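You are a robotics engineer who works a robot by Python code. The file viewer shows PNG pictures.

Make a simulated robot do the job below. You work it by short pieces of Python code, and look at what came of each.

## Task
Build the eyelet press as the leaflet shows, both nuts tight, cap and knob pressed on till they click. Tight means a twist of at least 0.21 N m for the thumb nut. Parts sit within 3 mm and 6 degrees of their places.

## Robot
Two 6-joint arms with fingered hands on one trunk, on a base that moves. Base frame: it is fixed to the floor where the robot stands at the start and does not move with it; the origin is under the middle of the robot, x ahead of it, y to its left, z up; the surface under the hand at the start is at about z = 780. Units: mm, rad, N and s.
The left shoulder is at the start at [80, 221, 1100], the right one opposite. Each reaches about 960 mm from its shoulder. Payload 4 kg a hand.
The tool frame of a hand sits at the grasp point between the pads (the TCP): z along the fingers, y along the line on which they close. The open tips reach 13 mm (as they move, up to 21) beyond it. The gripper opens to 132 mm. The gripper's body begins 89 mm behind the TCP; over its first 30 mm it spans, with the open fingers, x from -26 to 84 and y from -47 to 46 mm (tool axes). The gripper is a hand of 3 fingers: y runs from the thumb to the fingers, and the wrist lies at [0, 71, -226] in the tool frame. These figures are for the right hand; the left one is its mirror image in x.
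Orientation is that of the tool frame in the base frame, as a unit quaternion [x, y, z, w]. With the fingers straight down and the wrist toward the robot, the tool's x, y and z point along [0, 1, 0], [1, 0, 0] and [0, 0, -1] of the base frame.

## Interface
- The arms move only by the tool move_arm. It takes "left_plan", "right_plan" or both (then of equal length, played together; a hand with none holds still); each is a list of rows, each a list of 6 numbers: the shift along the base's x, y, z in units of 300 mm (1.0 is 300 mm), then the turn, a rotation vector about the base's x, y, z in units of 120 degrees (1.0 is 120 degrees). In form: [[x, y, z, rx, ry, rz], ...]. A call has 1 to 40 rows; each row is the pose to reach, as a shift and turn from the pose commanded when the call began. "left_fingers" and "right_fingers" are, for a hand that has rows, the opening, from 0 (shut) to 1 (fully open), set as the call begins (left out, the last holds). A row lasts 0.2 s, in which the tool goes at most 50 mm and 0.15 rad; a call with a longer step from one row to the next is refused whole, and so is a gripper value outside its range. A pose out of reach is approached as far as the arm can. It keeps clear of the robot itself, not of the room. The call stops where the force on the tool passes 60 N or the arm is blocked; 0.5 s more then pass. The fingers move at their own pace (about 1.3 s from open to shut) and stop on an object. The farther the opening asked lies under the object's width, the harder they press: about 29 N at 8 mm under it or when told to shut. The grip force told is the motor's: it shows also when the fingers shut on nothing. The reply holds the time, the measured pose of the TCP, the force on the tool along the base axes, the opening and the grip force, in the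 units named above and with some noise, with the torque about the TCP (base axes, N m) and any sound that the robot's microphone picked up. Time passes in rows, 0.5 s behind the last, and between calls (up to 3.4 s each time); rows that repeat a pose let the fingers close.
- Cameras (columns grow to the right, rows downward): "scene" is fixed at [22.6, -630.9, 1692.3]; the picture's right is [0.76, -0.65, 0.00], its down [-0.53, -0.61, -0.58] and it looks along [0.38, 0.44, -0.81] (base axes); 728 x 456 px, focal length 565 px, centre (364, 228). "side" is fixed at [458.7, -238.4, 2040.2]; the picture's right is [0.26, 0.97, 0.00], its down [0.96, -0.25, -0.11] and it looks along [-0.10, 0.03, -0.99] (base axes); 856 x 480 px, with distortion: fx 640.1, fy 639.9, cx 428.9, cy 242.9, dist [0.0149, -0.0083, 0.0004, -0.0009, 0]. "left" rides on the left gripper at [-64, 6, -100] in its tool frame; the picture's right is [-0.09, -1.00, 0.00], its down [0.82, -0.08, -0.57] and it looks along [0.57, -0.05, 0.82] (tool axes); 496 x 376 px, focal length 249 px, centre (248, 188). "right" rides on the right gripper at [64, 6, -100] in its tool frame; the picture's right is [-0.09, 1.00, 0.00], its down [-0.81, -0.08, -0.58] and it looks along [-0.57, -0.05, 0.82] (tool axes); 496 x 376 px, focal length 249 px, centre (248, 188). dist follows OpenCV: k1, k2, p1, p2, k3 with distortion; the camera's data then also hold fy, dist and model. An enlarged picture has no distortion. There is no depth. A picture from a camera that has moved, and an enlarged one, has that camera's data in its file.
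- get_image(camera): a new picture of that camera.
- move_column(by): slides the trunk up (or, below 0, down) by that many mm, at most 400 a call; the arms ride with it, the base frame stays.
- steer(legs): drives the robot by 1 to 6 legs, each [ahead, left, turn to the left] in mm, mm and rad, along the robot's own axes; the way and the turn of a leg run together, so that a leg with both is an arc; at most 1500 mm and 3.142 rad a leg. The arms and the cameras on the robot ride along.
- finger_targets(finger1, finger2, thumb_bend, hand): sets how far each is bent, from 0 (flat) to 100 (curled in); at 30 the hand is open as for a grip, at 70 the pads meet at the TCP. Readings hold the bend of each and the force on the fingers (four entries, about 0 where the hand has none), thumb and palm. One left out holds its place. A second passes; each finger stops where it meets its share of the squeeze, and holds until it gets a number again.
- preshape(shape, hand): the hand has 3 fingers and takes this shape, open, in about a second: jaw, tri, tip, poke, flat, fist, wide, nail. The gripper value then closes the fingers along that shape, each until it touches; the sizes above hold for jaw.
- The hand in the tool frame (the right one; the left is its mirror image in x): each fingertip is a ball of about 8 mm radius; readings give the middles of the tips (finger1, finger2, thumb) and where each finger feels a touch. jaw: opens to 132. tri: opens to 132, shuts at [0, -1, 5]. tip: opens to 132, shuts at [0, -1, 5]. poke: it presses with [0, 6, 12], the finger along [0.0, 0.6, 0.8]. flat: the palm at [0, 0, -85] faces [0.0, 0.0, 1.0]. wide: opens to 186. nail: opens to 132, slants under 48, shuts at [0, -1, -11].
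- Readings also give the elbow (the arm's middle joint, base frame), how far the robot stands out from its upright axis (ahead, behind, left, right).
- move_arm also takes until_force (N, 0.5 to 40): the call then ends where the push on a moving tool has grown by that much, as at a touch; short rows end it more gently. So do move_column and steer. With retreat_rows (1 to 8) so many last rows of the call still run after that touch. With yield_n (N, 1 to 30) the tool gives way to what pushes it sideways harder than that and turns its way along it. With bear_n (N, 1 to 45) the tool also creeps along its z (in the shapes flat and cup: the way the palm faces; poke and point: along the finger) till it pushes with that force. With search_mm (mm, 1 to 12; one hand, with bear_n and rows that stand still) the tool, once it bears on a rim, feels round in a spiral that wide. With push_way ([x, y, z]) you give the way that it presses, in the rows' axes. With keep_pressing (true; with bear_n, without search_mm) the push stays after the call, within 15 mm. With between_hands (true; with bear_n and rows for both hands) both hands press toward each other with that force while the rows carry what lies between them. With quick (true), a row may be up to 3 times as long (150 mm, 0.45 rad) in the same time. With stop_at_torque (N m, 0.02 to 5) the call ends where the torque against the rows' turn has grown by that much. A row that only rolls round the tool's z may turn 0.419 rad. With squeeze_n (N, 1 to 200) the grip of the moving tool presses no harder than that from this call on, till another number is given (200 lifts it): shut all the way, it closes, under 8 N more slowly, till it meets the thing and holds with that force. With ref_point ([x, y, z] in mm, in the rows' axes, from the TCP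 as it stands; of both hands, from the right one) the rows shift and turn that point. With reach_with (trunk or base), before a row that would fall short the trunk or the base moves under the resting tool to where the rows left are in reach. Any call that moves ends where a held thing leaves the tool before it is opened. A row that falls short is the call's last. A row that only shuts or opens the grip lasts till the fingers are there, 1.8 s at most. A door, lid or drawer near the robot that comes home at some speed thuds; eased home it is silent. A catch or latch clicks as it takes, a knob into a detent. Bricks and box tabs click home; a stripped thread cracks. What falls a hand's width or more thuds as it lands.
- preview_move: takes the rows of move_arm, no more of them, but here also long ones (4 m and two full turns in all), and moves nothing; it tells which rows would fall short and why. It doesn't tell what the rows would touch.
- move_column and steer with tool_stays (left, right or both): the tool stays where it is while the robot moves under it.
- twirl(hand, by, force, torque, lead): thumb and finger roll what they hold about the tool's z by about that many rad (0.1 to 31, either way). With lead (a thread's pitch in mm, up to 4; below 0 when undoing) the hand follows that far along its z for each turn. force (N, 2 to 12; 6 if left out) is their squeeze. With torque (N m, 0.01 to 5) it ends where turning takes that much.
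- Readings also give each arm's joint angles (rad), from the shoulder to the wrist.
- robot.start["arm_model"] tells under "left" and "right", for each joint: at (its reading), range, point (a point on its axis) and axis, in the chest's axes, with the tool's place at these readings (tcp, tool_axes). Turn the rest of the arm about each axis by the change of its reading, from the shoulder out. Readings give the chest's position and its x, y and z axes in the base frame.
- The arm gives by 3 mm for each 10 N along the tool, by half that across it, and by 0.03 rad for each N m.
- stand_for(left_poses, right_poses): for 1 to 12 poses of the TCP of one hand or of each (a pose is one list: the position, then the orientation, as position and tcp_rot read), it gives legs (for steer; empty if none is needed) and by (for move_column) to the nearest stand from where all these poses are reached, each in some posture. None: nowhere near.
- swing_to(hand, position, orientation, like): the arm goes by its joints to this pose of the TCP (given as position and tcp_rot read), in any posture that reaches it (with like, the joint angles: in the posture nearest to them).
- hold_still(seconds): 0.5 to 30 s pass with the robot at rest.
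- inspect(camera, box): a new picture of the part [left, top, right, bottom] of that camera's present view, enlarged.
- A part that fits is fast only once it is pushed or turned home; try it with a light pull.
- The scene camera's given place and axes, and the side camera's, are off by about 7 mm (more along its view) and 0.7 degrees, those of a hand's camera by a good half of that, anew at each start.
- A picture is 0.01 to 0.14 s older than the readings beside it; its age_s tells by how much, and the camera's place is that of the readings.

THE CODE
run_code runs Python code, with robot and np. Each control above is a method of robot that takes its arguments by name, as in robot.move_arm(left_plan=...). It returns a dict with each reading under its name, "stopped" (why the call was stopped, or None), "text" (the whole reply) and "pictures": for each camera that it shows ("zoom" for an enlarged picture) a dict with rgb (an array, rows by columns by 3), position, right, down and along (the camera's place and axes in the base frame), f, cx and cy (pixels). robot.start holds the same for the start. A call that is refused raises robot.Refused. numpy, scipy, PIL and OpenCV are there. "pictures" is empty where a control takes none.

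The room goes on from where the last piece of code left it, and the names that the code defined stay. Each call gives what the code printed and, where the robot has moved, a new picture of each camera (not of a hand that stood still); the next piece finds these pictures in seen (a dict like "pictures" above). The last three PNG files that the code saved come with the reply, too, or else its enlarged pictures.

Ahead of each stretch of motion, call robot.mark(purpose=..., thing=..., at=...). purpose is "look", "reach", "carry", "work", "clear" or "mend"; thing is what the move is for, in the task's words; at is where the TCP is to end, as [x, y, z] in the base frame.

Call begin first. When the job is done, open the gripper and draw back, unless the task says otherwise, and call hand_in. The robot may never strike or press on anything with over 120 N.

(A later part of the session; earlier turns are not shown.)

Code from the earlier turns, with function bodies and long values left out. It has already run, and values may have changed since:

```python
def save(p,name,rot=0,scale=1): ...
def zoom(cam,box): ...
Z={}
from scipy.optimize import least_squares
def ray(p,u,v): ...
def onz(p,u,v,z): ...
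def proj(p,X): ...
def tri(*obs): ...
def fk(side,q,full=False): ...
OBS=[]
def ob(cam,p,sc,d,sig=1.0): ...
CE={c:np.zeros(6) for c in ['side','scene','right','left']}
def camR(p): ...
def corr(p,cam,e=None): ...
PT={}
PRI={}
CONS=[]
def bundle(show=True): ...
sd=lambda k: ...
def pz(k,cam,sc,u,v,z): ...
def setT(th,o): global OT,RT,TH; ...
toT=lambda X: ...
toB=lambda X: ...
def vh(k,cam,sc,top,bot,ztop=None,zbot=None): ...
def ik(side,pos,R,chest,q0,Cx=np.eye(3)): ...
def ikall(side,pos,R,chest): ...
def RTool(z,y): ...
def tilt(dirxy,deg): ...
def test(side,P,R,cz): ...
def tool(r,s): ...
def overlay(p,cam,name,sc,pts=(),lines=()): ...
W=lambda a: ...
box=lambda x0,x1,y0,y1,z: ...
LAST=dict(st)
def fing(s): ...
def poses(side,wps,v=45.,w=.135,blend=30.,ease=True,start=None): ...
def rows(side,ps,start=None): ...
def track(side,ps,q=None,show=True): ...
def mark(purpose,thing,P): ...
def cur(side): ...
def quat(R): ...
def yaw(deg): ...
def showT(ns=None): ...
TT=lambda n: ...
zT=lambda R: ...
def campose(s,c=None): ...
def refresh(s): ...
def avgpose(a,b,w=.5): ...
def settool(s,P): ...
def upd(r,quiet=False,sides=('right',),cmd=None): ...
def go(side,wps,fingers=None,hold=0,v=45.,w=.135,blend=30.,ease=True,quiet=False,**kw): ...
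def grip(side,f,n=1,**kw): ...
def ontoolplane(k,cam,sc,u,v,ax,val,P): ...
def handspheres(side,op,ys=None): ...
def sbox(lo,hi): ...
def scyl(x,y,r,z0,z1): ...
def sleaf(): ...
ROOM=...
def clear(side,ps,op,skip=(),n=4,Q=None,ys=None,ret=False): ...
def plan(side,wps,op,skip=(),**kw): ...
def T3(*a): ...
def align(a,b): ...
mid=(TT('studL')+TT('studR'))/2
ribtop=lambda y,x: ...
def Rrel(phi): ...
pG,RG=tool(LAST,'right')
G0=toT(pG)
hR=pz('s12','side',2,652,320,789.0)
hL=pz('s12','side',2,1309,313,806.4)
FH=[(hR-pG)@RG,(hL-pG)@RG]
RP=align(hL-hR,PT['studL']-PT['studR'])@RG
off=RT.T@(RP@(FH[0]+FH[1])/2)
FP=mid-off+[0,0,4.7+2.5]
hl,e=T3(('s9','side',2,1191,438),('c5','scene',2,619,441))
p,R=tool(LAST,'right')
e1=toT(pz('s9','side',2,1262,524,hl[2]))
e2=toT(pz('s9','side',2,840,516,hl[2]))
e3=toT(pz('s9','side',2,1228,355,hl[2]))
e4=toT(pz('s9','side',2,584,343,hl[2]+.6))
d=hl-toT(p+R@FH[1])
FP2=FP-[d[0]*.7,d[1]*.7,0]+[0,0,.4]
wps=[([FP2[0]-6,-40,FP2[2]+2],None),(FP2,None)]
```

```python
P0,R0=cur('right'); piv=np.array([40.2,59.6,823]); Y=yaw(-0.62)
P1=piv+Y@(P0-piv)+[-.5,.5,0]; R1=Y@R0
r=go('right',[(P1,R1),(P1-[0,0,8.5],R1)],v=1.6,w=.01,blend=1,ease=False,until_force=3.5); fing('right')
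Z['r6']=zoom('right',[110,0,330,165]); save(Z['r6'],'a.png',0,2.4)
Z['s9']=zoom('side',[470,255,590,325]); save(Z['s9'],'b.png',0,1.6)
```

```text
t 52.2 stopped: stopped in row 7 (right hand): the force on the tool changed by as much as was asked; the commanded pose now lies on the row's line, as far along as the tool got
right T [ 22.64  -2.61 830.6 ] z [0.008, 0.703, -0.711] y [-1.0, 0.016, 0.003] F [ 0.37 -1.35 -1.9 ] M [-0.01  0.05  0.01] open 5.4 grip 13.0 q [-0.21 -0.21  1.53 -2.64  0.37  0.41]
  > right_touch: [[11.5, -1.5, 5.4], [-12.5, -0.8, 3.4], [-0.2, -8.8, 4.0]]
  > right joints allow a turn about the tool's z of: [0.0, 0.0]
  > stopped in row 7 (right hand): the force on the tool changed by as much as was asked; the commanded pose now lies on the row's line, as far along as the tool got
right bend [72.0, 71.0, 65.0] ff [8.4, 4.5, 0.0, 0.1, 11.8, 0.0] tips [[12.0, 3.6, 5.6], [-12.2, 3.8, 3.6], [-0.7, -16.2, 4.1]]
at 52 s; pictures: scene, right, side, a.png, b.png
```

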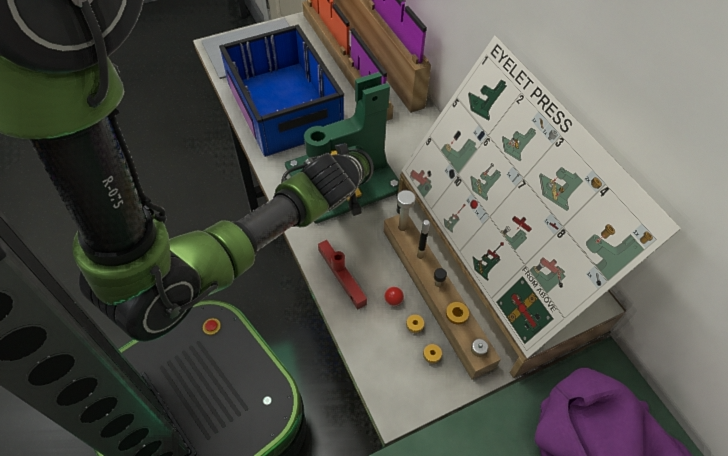

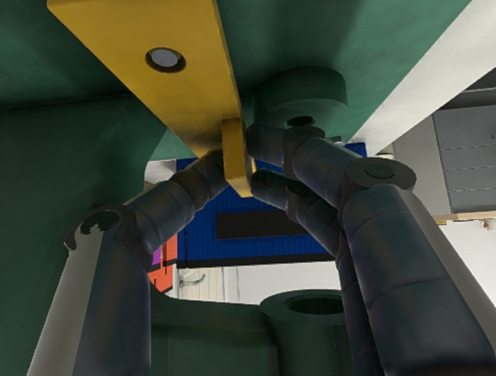

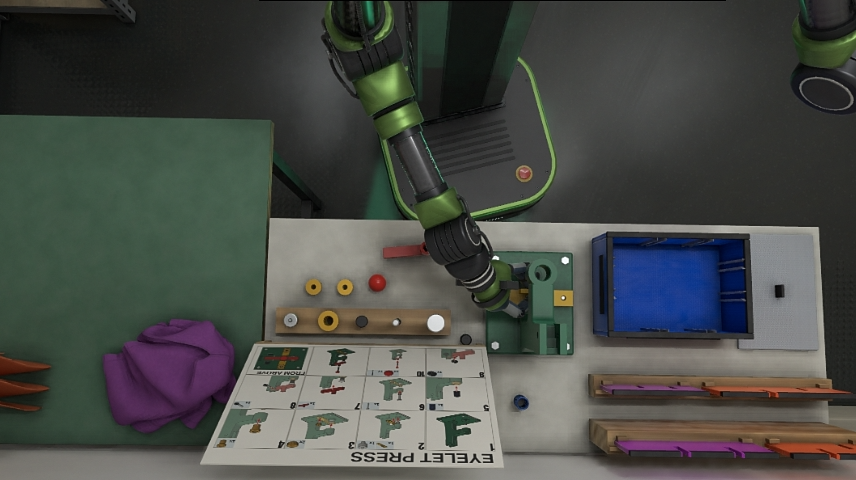

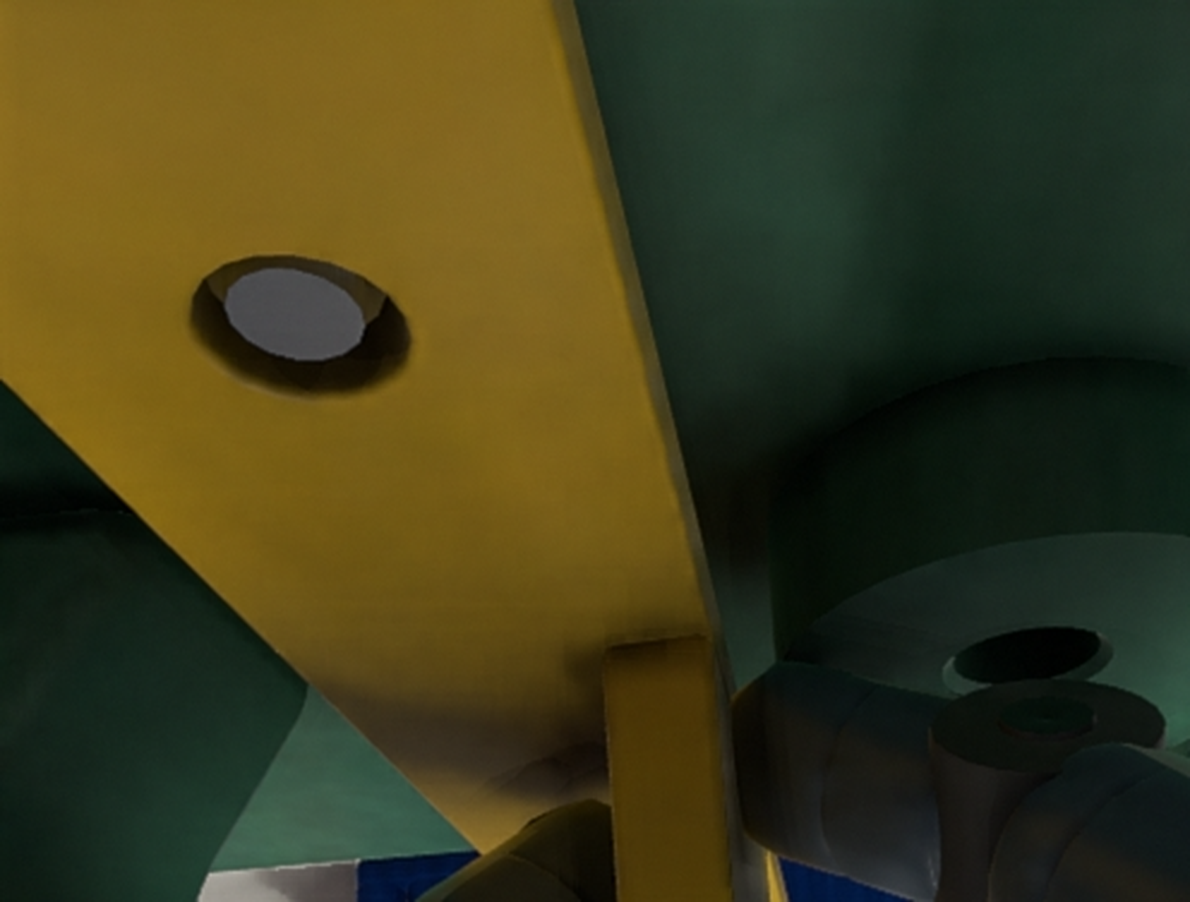

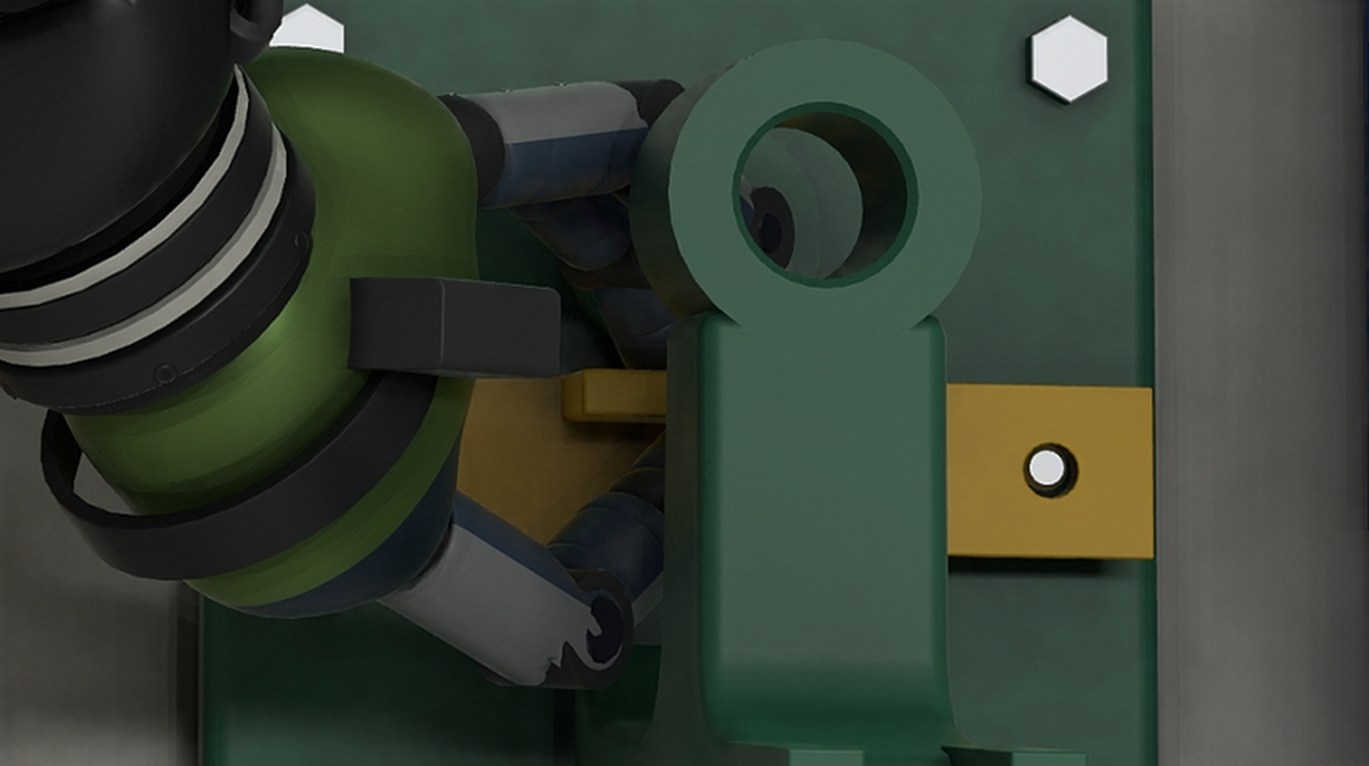

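```python
mark('clear','fence',cur('right')[0])
r=grip('right',24/132)
Z['r6']=zoom('right',[110,0,330,165]); save(Z['r6'],'a.png',0,2.4)
Z['s9']=zoom('side',[470,255,590,325]); save(Z['s9'],'b.png',0,1.6)
```

```text
t 53.8 stopped: None
right T [ 21.36  -1.39 831.18] z [0.008, 0.703, -0.711] y [-1.0, 0.015, 0.003] F [0.1  0.03 0.6 ] M [0.02 0.01 0.  ] open 25.9 grip 0.1 q [-0.21 -0.21  1.53 -2.65  0.37  0.42]
  > right_mean force: [-0.1, -0.32, -0.52]
  > right joints allow a turn about the tool's z of: [0.0, 0.0]
right bend [62.0, 63.0, 62.0] ff [0.1, 0.0, 0.0, 0.0, 0.0, 0.0] tips [[11.9, 21.2, 4.7], [-11.4, 20.4, 5.1], [0.7, -21.0, 3.9]]
at 54 s; pictures: scene, right, side, a.png, b.png
```

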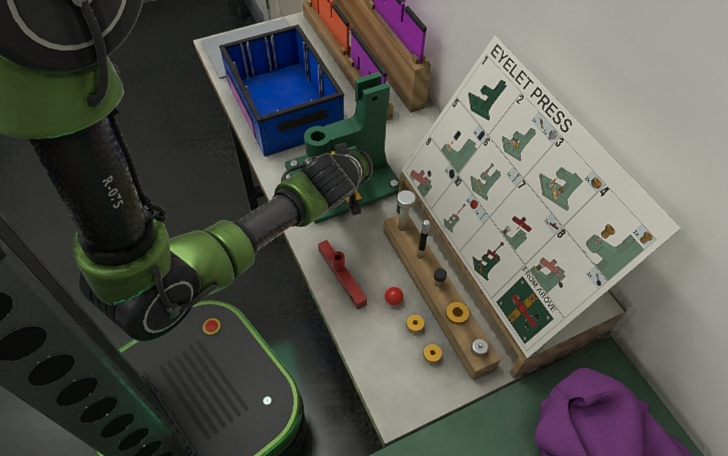

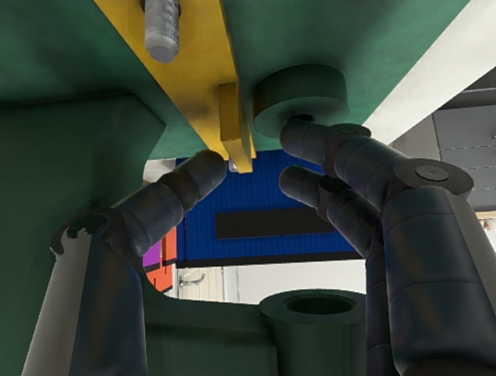

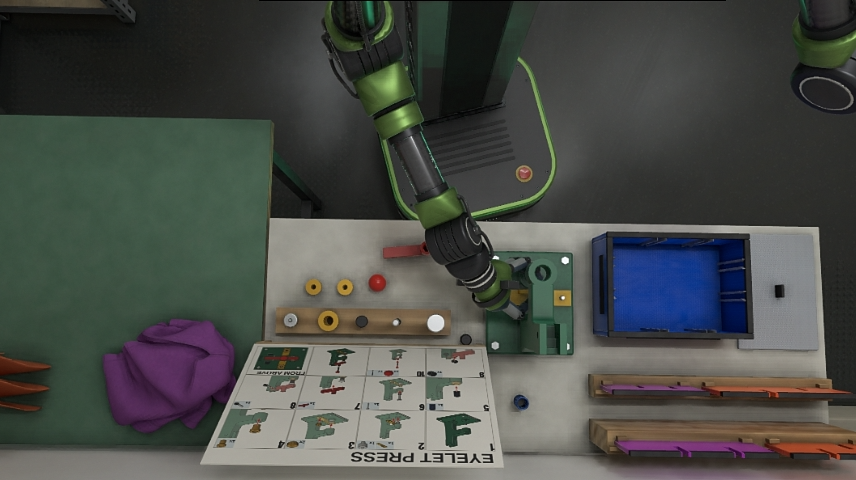

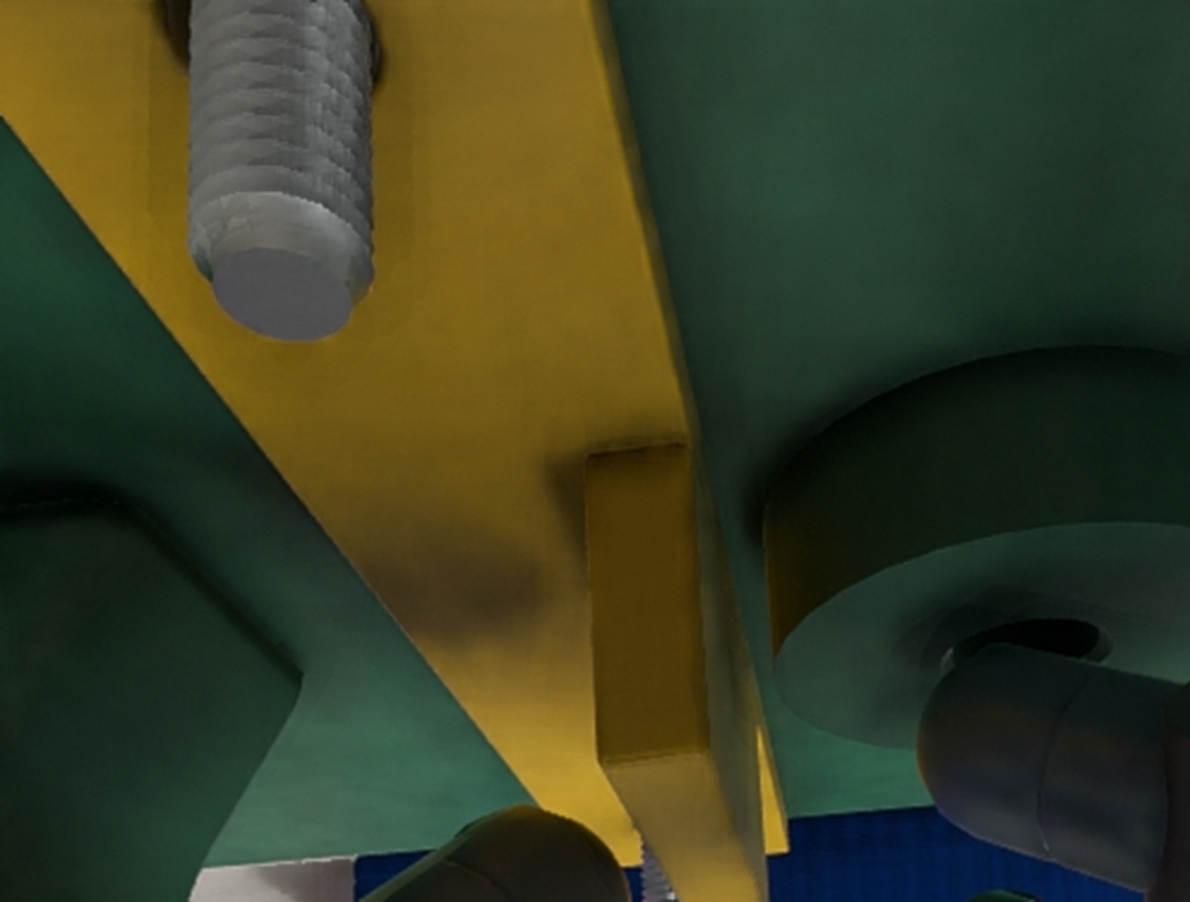

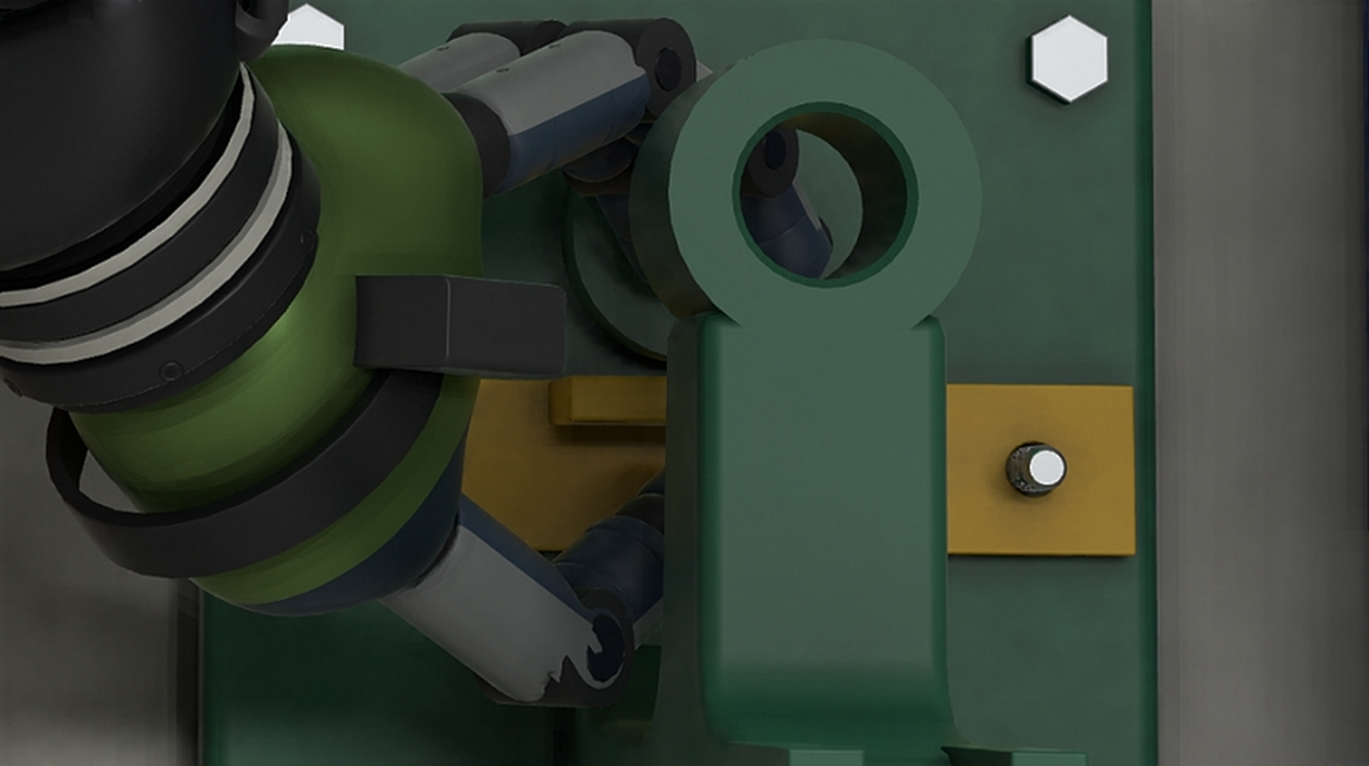

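```python
ROOM['fence']=sbox([25,-78,790],[55,78,801.3]); ROOM['rib']=sbox([25,-26,790],[32.6,26,825.4]); ROOM['studR']=scyl(40.2,-60,4,790,816.6); ROOM['studL']=scyl(40,60,4,790,816.6)
def Rpinch(leandeg,phi,wd=38.6,side='right'):
    # lean: direction (T frame angle) from the part toward the hand; pinch line thumb->finger1 is level
    m=1 if side=='right' else -1
    d=np.array([np.cos(np.radians(leandeg)),np.sin(np.radians(leandeg)),0]); z=np.array(tilt(-d[:2],phi)); uw=m*np.cross([0,0,-1.],d)
    ut=np.array([12.*m,wd,1.2]); ut/=np.linalg.norm(ut); zt=np.array([0,0,1.]); zt-=ut*(ut@zt); zt/=np.linalg.norm(zt)
    return RT@np.array([uw,z,np.cross(uw,z)]).T@np.array([ut,zt,np.cross(ut,zt)])
CP=np.array([6,0,4.4])
tcpfor=lambda c,R,cp=CP:np.asarray(c,float)-RT.T@(R@cp)
AN=TT('anviltip')*[1,1,0]+[0,0,820.2+9.3]
ch=np.array(LAST['chest position'])
for lean in(180,195,210,225):
  for phi in(34,38,42):
    R=Rpinch(lean,phi); print(lean,phi)
    clear('right',[(toB(tcpfor([0,0,810.6+9.3+h],R)),R) for h in(0,8,16)],33,n=4)
    if phi==38:
        clear('right',[(toB(tcpfor(AN,R)),R)],33,n=4)
        for P in([0,0,820],AN): print(ik('right',toB(tcpfor(P,R)),R,ch,[0,0,0,1.5,-.5,-1,-1.3]))
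```

```text
180 34
clear: [('head', (-3.4, 'f2', 0)), ('boss', (-0.1, 'thtip', 0)), ('rib', (1.6, 'f2tip', 0)), ('arm', (12.7, 'f2', 2))]
180 38
clear: [('head', (-0.9, 'f2', 2)), ('boss', (-0.1, 'thtip', 0)), ('rib', (3.3, 'f2tip', 0)), ('plate', (13.5, 'thtip', 0))]
clear: [('rack', (-0.6, 'thtip', 0)), ('bush', (13.0, 'f1tip', 0)), ('leaf', (16.6, 'f2tip', 0)), ('table', (38.3, 'thtip', 0))]
(array([-0.83,  0.06,  0.  ,  1.33, -0.62, -1.81,  0.02]), np.float64(4.131709427758069e-13))
(array([ 0.65, -0.21,  0.  ,  1.64, -0.58, -0.9 , -1.19]), np.float64(4.795046919953785e-13))
180 42
clear: [('boss', (-0.2, 'thtip', 0)), ('head', (1.3, 'f2', 2)), ('rib', (5.0, 'f2tip', 0)), ('plate', (13.5, 'thtip', 0))]
195 34
clear: [('head', (-3.4, 'f2', 0)), ('boss', (-0.1, 'thtip', 0)), ('rib', (5.1, 'f2tip', 0)), ('plate', (13.6, 'thtip', 0))]
195 38
clear: [('head', (-0.9, 'f2', 2)), ('boss', (-0.1, 'thtip', 0)), ('rib', (6.7, 'f2tip', 0)), ('plate', (13.5, 'thtip', 0))]
clear: [('rack', (-0.6, 'thtip', 0)), ('bush', (16.4, 'f1tip', 0)), ('leaf', (21.8, 'f2tip', 0)), ('table', (38.3, 'thtip', 0))]
(array([-0.81, -0.03,  0.  ,  1.44, -0.7 , -1.65, -0.21]), np.float64(3.138543135362126e-12))
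(array([ 0.77, -0.2 ,  0.  ,  1.63, -0.31, -0.73, -1.66]), np.float64(8.618130102233012e-14))
195 42
clear: [('boss', (-0.2, 'thtip', 0)), ('head', (1.3, 'f2', 2)), ('rib', (8.4, 'f2tip', 0)), ('plate', (13.5, 'thtip', 0))]
210 34
clear: [('head', (-3.4, 'f2', 0)), ('boss', (-0.1, 'thtip', 0)), ('rib', (4.9, 'thtip', 1)), ('fence', (13.2, 'thtip', 0))]
210 38
clear: [('head', (-0.9, 'f2', 2)), ('boss', (-0.1, 'thtip', 0)), ('rib', (4.8, 'thtip', 1)), ('fence', (13.1, 'thtip', 0))]
clear: [('rack', (-0.6, 'thtip', 0)), ('bush', (21.3, 'f1tip', 0)), ('leaf', (27.2, 'f2tip', 0)), ('table', (38.3, 'thtip', 0))]
(array([-0.76, -0.12,  0.  ,  1.52, -0.75, -1.45, -0.43]), np.float64(2.5547902636116763e-13))
(array([ 0.87, -0.16,  0.  ,  1.59,  0.06, -0.69, -2.21]), np.float64(4.056270592438431e-11))
210 42
clear: [('boss', (-0.2, 'thtip', 0)), ('head', (1.3, 'f2', 2)), ('rib', (4.7, 'thtip', 1)), ('fence', (13.0, 'thtip', 0))]
225 34
clear: [('head', (-3.4, 'f2', 0)), ('rib', (-1.0, 'thtip', 0)), ('boss', (-0.1, 'thtip', 0)), ('fence', (10.4, 'thtip', 0))]
225 38
clear: [('head', (-0.9, 'f2', 2)), ('rib', (-0.9, 'thtip', 0)), ('boss', (-0.1, 'thtip', 0)), ('fence', (10.4, 'thtip', 0))]
clear: [('rack', (-0.6, 'thtip', 0)), ('leaf', (17.2, 'th', 0)), ('bush', (20.4, 'f2tip', 0)), ('table', (38.3, 'thtip', 0))]
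(array([-0.68, -0.18,  0.  ,  1.59, -0.75, -1.22, -0.68]), np.float64(6.122449148651438e-16))
(array([ 0.94, -0.09,  0.  ,  1.53,  0.38, -0.77, -2.7 ]), np.float64(8.964698813158013e-14))
225 42
clear: [('rib', (-0.8, 'thtip', 0)), ('boss', (-0.2, 'thtip', 0)), ('head', (1.3, 'f2', 2)), ('fence', (10.3, 'thtip', 0))]
at 54 s; pictures: none, as the robot has not moved
```

```python
RA=Rpinch(200,45); AN=TT('anviltip')*[1,1,0]+[0,0,820.2+9.7]; GA=tcpfor(AN,RA)
clear('right',[(toB(tcpfor([0,0,810.6+9.7+h],RA)),RA) for h in(0,8,16)],33,n=4)
P0,R0=cur('right'); out=[(P0+[-2,-45,38],None),(P0+[-25,-95,75],None)]
ps=poses('right',out,v=35,blend=15); Q=track('right',ps); clear('right',ps,33,Q=Q)
Ppre=GA+[-32,-8,48]
q1,e=ik('right',toB(Ppre),RA,ch,[.8,-.2,0,1.6,-.3,-.7,-1.7]); print(q1,e)
def swingcheck(side,q0,q1,op,skip=()):
    Q=np.array([q0+s*(q1-q0) for s in np.linspace(0,1,25)]); c=np.array(LAST['chest position']); ps=[(fk(side,q)[0]+c,fk(side,q)[1]) for q in Q]
    print([toT(p).round().tolist() for p,R in ps[::3]]); clear(side,ps,op,skip,Q=Q,n=6)
swingcheck('right',Q[-1],q1,33)
```

```text
clear: [('boss', (0.2, 'thtip', 0)), ('head', (2.7, 'f2', 2)), ('rib', (8.6, 'thtip', 0)), ('plate', (13.8, 'thtip', 0))]
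6 rows, max err 0.0 qmin [-0.18 -0.4   1.56 -2.62  0.41  0.11] qmax [ 0.12 -0.22  1.9  -2.43  0.71  0.38] qend [ 0.12 -0.4   1.9  -2.43  0.71  0.11] max dq 0.09
clear: [('col', (7.4, 'th', 0)), ('boss', (8.6, 'f1tip', 0)), ('rib', (8.9, 'thtip', 0)), ('head', (9.9, 'f2', 0))]
[ 0.96 -0.3   0.    1.81  0.09 -0.7  -2.1 ] 1.7071399754829802e-11
[[-3.0, -97.0, 906.0], [59.0, -119.0, 946.0], [114.0, -173.0, 980.0], [151.0, -251.0, 1000.0], [163.0, -338.0, 999.0], [150.0, -414.0, 976.0], [120.0, -462.0, 940.0], [87.0, -477.0, 905.0], [61.0, -464.0, 885.0]]
clear: [('leaf', (23.7, 'thtip', 13)), ('rod', (34.2, 'cam', 5)), ('ramhead', (35.5, 'f1tip', 5)), ('ram', (40.2, 'f1tip', 5)), ('rack', (47.7, 'thtip', 24)), ('head', (55.3, 'f2tip', 1))]
at 54 s; pictures: none, as the robot has not moved
```

```python
out=[(P0+[-2,-45,38],None),(P0+[-55,-105,85],None)]
mark('clear','fence',out[-1][0])
r=go('right',out,v=40,blend=15,fingers=34/132)
Ppre=GA+[-52,-14,58]
q1,e=ik('right',toB(Ppre),RA,np.array(LAST['chest position']),[.8,-.2,0,1.6,-.3,-.7,-1.7])
swingcheck('right',np.array(LAST['right_joint angles']),q1,34)
def swing(side,P,R,q):
    return upd(robot.swing_to(hand=side,position=[float(x) for x in toB(P)],orientation=quat(R),like=[float(x) for x in q]),False,(side,),{side:(toB(P),R)})
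mark('reach','anvil',GA)
r=swing('right',Ppre,RA,q1)
Z['r11']=zoom('right',[130,20,370,200]); Z['r11']['grp']='r11'; save(Z['r11'],'a.png',0,3)
Z['c8']=zoom('scene',[285,130,405,225]); save(Z['c8'],'b.png',0,1.6)
```

```text
t 56.3 stopped: None
right T [ -35.2  -106.31  917.43] z [0.008, 0.703, -0.711] y [-1.0, 0.014, 0.003] F [-0.12  0.07 -0.4 ] M [-0.01 -0.01 -0.01] open 35.3 grip 0.1 q [ 0.15 -0.5   1.99 -2.4   0.73  0.06]
  > right joints allow a turn about the tool's z of: [0.349, -0.349]
[[-36.0, -106.0, 920.0], [31.0, -129.0, 960.0], [91.0, -185.0, 994.0], [129.0, -267.0, 1013.0], [138.0, -356.0, 1009.0], [123.0, -430.0, 984.0], [93.0, -475.0, 946.0], [63.0, -485.0, 912.0], [41.0, -470.0, 895.0]]
clear: [('ramhead', (50.7, 'f1tip', 5)), ('leaf', (51.2, 'thtip', 12)), ('ram', (53.8, 'f1tip', 6)), ('rod', (56.6, 'f1', 8)), ('rack', (60.5, 'thtip', 24)), ('head', (70.4, 'thtip', 0))]
t 60.2 stopped: None
right T [  41.16 -470.02  895.62] z [0.654, 0.268, -0.707] y [-0.147, 0.962, 0.229] F [0.52 0.76 0.3 ] M [-0.03 -0.01 -0.01] open 35.3 grip 0.2 q [ 1.03 -0.34  1.87  0.17 -0.73 -2.2 ]
at 60 s; pictures: scene, right, side, a.png, b.png
```

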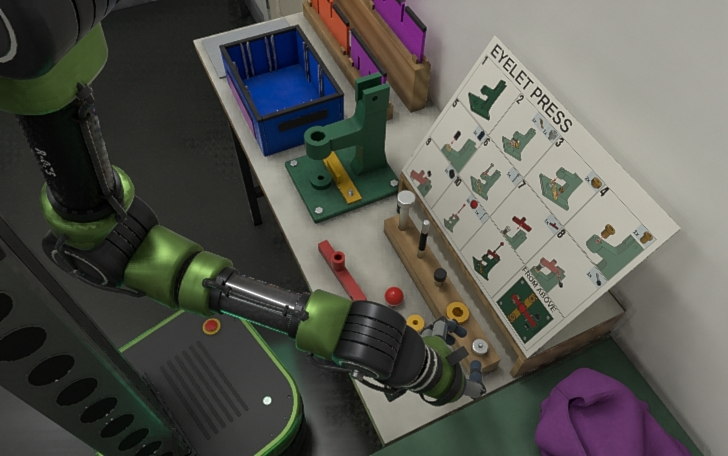

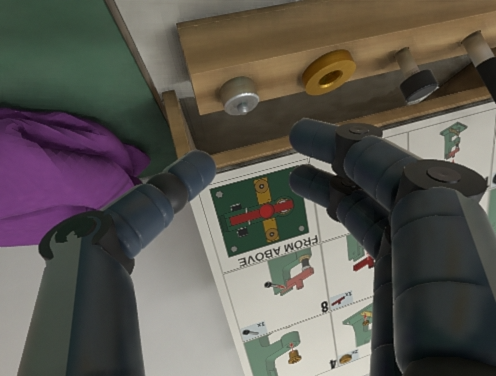

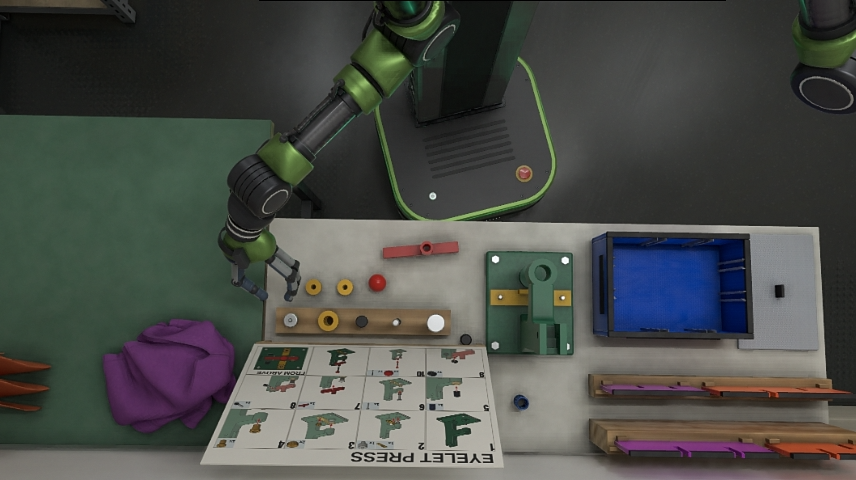

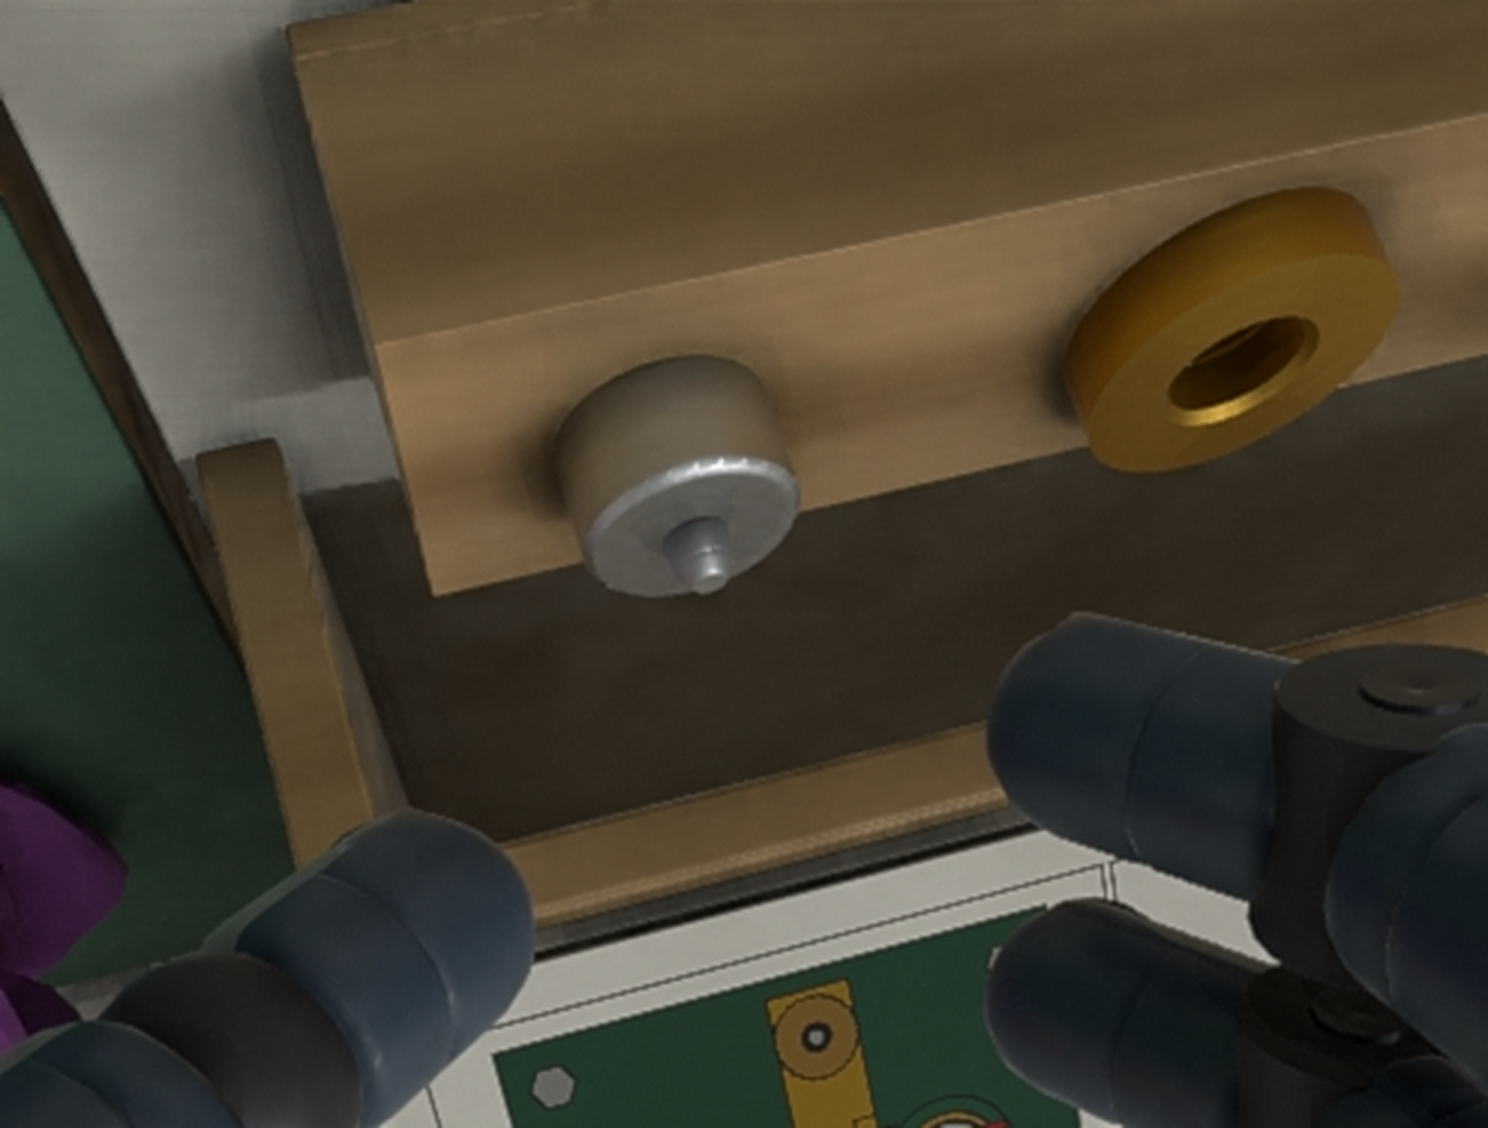

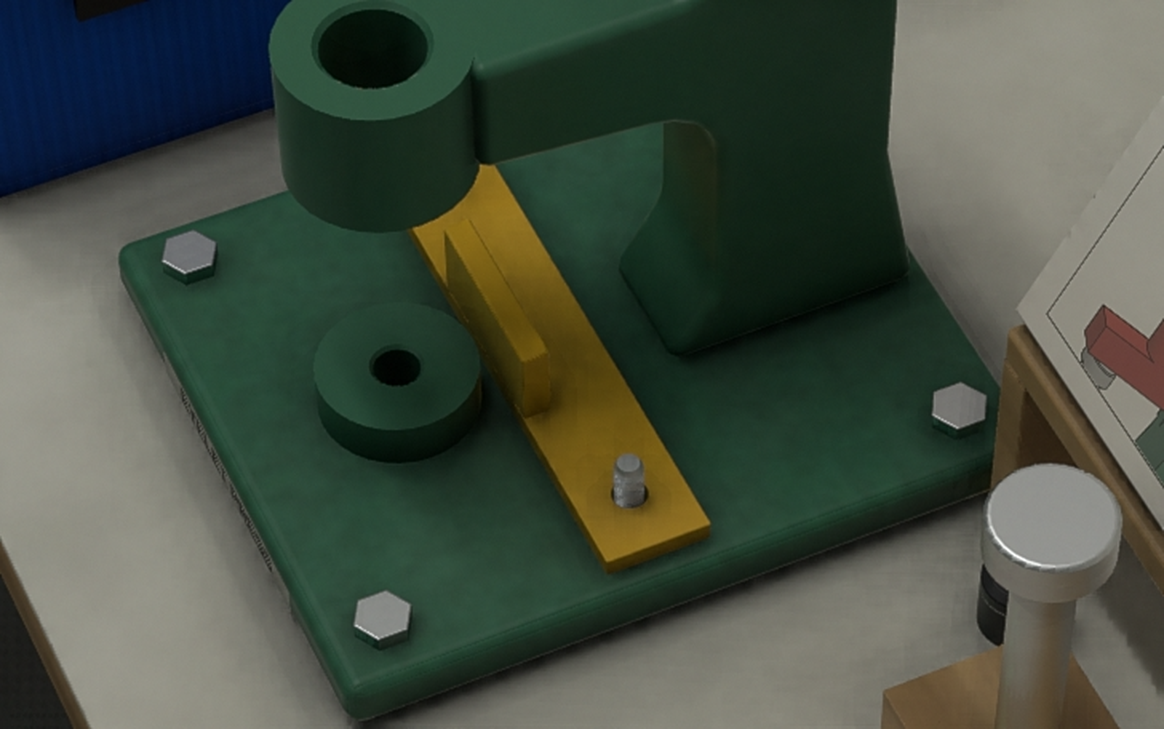

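```python
import inspect as _i
ob('right',Z['r11'],3,{'anviltip':(711,580),'rackc1':(379,345),'rackc2':(436,597),'bush':(1244,372)},1.2)
HN=np.array([.0015]*3+[.7]*3)
def bundle(show=True):
    names=sorted({o[2] for o in OBS}); names=[n for n in names if len({id(o[1]) for o in OBS if o[2]==n})>1 or n in PRI]
    obs=[o for o in OBS if o[2] in names]; cams=list(CE); hp=[]
    for o in obs:
        if o[0] in('left','right'):
            key=o[1].get('grp',id(o[1]))
            if key not in hp: hp.append(key)
    x0=[CE[c] for c in cams]+[np.zeros(6) for h in hp]
    for n in names:
        if n in PT: x0.append(PT[n])
        else:
            oo=[(corr(o[1],o[0]),o[3],o[4]) for o in obs if o[2]==n]
            x0.append(tri(*oo)[0] if len(oo)>1 else np.array(PRI[n][0],float))
    x0=np.concatenate(x0); nc=6*(len(cams)+len(hp)); idx={n:nc+3*i for i,n in enumerate(names)}; pics={}
    for o in obs: pics.setdefault(id(o[1]),[]).append(o)
    def res(x,det=False):
        r=[];D=[]
        for oo in pics.values():
            c,p=oo[0][0],oo[0][1]; e=x[6*cams.index(c):][:6].copy()
            if c in('left','right'): e+=x[6*(len(cams)+hp.index(p.get('grp',id(p)))):][:6]
            d=proj(corr(p,c,e),np.array([x[idx[o[2]]:][:3] for o in oo]))-np.array([[o[3],o[4]] for o in oo])
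            r.append((d/np.array([[o[5]] for o in oo])).ravel())
            if det: D+=[(c,o[2],dd) for o,dd in zip(oo,d)]
        for i,c in enumerate(cams): r.append(x[6*i:6*i+6]/(np.array([.007]*3+[3.5,3.5,6])*(.6 if c in('left','right') else 1)))
        for i in range(len(hp)): r.append(x[6*(len(cams)+i):][:6]/HN)
        for n,(v,s) in PRI.items():
            if n in idx: r.append((x[idx[n]:][:3]-v)/np.array(s))
        P={n:x[idx[n]:][:3] for n in names}
        for f in CONS:
            try: r.append(np.atleast_1d(f(P)))
            except KeyError: pass
        return (D if det else np.concatenate(r))
    s=least_squares(res,x0,loss='soft_l1',x_scale='jac',f_scale=2.0)
    for i,c in enumerate(cams): CE[c]=s.x[6*i:6*i+6]
    for n in names: PT[n]=s.x[idx[n]:][:3]
    for c in cams: print(c,np.degrees(CE[c][:3]),CE[c][3:])
    print('cost',s.cost,[(c,n,d) for c,n,d in res(s.x,True) if np.abs(d).max()>2.5])
print(toT(pz('r11','right',3,711,580,839.5)))
bundle(); showT(['anviltip','rackc1','rackc2','bush','boss','studL','studR','head','pinholeR'])
def circ(x,y,z,r,n=48): t=np.linspace(0,2*np.pi,n); return toB(np.c_[x+r*np.cos(t),y+r*np.sin(t),z+0*t])
a=TT('anviltip'); overlay(Z['r11'],'right','a.png',3,lines=[circ(a[0],a[1],TT('rackc1')[2],12.75),circ(a[0],a[1],TT('rackc1')[2]+12,12.75)])
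```

```text
[  91.48 -454.14  839.5 ]
side [-0.07  0.41 -0.62] [ 0.3   2.12 -1.95]
scene [-0.83  0.52 -0.71] [ 1.65  1.   -2.19]
right [-0.3  -0.47 -0.17] [-1.34  3.86  4.41]
left [-0.  0. -0.] [0. 0. 0.]
cost 38.40848319613396 [('right', 'f1b', array([ 2.95, -0.75])), ('right', 'f2b', array([3.42, 0.24])), ('right', 'thb', array([-4.51,  0.64])), ('side', 'f1b', array([-0.18,  2.56]))]
anviltip [  90.73 -454.51  840.07] | rackc1 [  67.58 -484.59  820.34] | rackc2 [ 115.39 -484.34  820.41] | bush [  90.73 -384.87  829.62] | boss [ -0.5   -0.48 810.65] | studL [ 39.36  59.39 816.67] | studR [ 39.67 -60.37 816.67] | head [ -0.5   -0.49 930.98] | pinholeR [ 104.44  -21.69 1000.51] |
at 60 s; pictures: a.png
```

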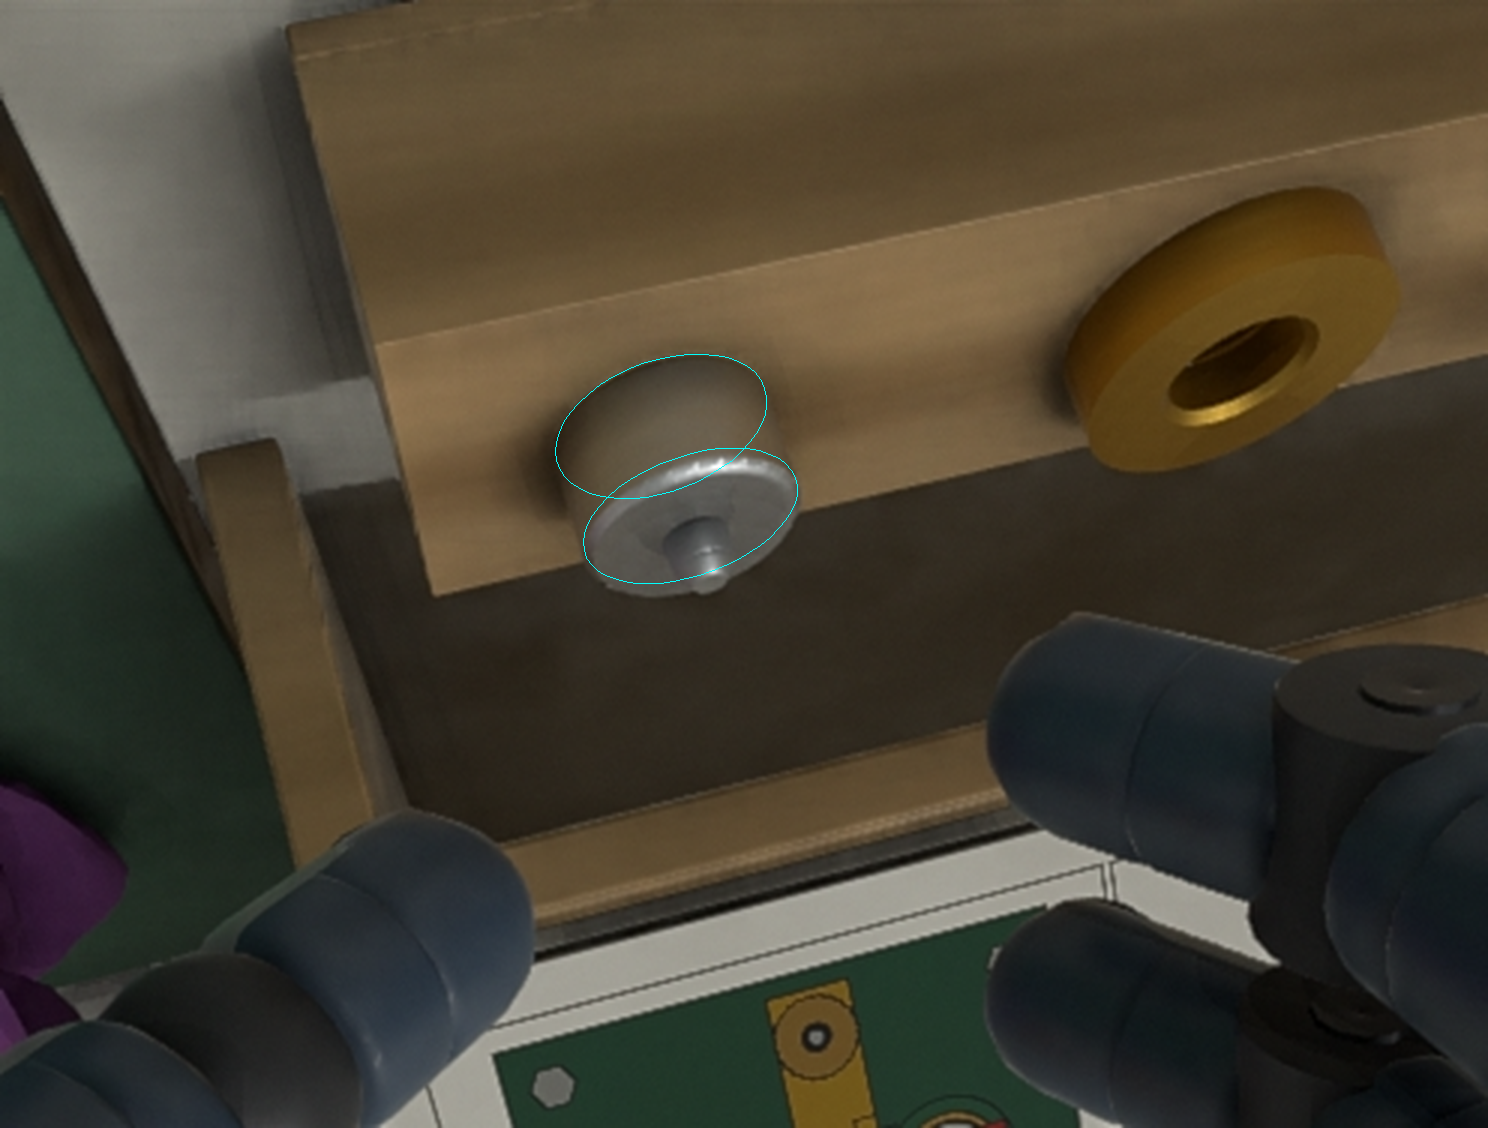

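```python
AN=np.array([90.8,-454.4,820.3+10.2]); GA=tcpfor(AN,RA)
r=go('right',[(GA+[-6,-2,12],RA)],v=30)
r=go('right',[(GA,RA)],v=6,until_force=2); fing('right')
Z['r12']=zoom('right',[150,70,350,222]); save(Z['r12'],'a.png',0,2.4)
Z['s13']=zoom('side',[235,285,335,345]); save(Z['s13'],'b.png',0,1.6)
print(GA)
```

```text
t 61.4 stopped: None
right T [  88.15 -458.56  848.8 ] z [0.653, 0.269, -0.708] y [-0.145, 0.962, 0.231] F [-0.05  0.19 -0.6 ] M [0.01 0.   0.01] open 35.3 grip 0.1 q [ 0.89 -0.24  1.65  0.02 -0.6  -1.98]
  > right joints allow a turn about the tool's z of: [5.585, -0.349]
t 63.0 stopped: stopped in row 4 (right hand): the force on the tool changed by as much as was asked; the commanded pose now lies on the row's line, as far along as the tool got
right T [  92.51 -457.61  839.61] z [0.655, 0.267, -0.707] y [-0.145, 0.963, 0.229] F [-0.81 -0.43  1.1 ] M [-0.05  0.04 -0.05] open 33.6 grip 0.0 q [ 0.87 -0.22  1.61 -0.   -0.58 -1.96]
  > right_touch: [-, -, [4.4, -28.3, 15.0]]
  > right joints allow a turn about the tool's z of: [5.585, -0.175]
  > stopped in row 4 (right hand): the force on the tool changed by as much as was asked; the commanded pose now lies on the row's line, as far along as the tool got
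right bend [60.0, 60.0, 60.0] ff [0.1, 0.0, 0.0, 0.1, 1.7, 0.0] tips [[12.4, 25.0, 5.3], [-11.7, 24.9, 4.7], [-0.2, -26.6, 4.0]]
[  92.37 -455.86  837.62]
at 63 s; pictures: scene, right, side, a.png, b.png
```

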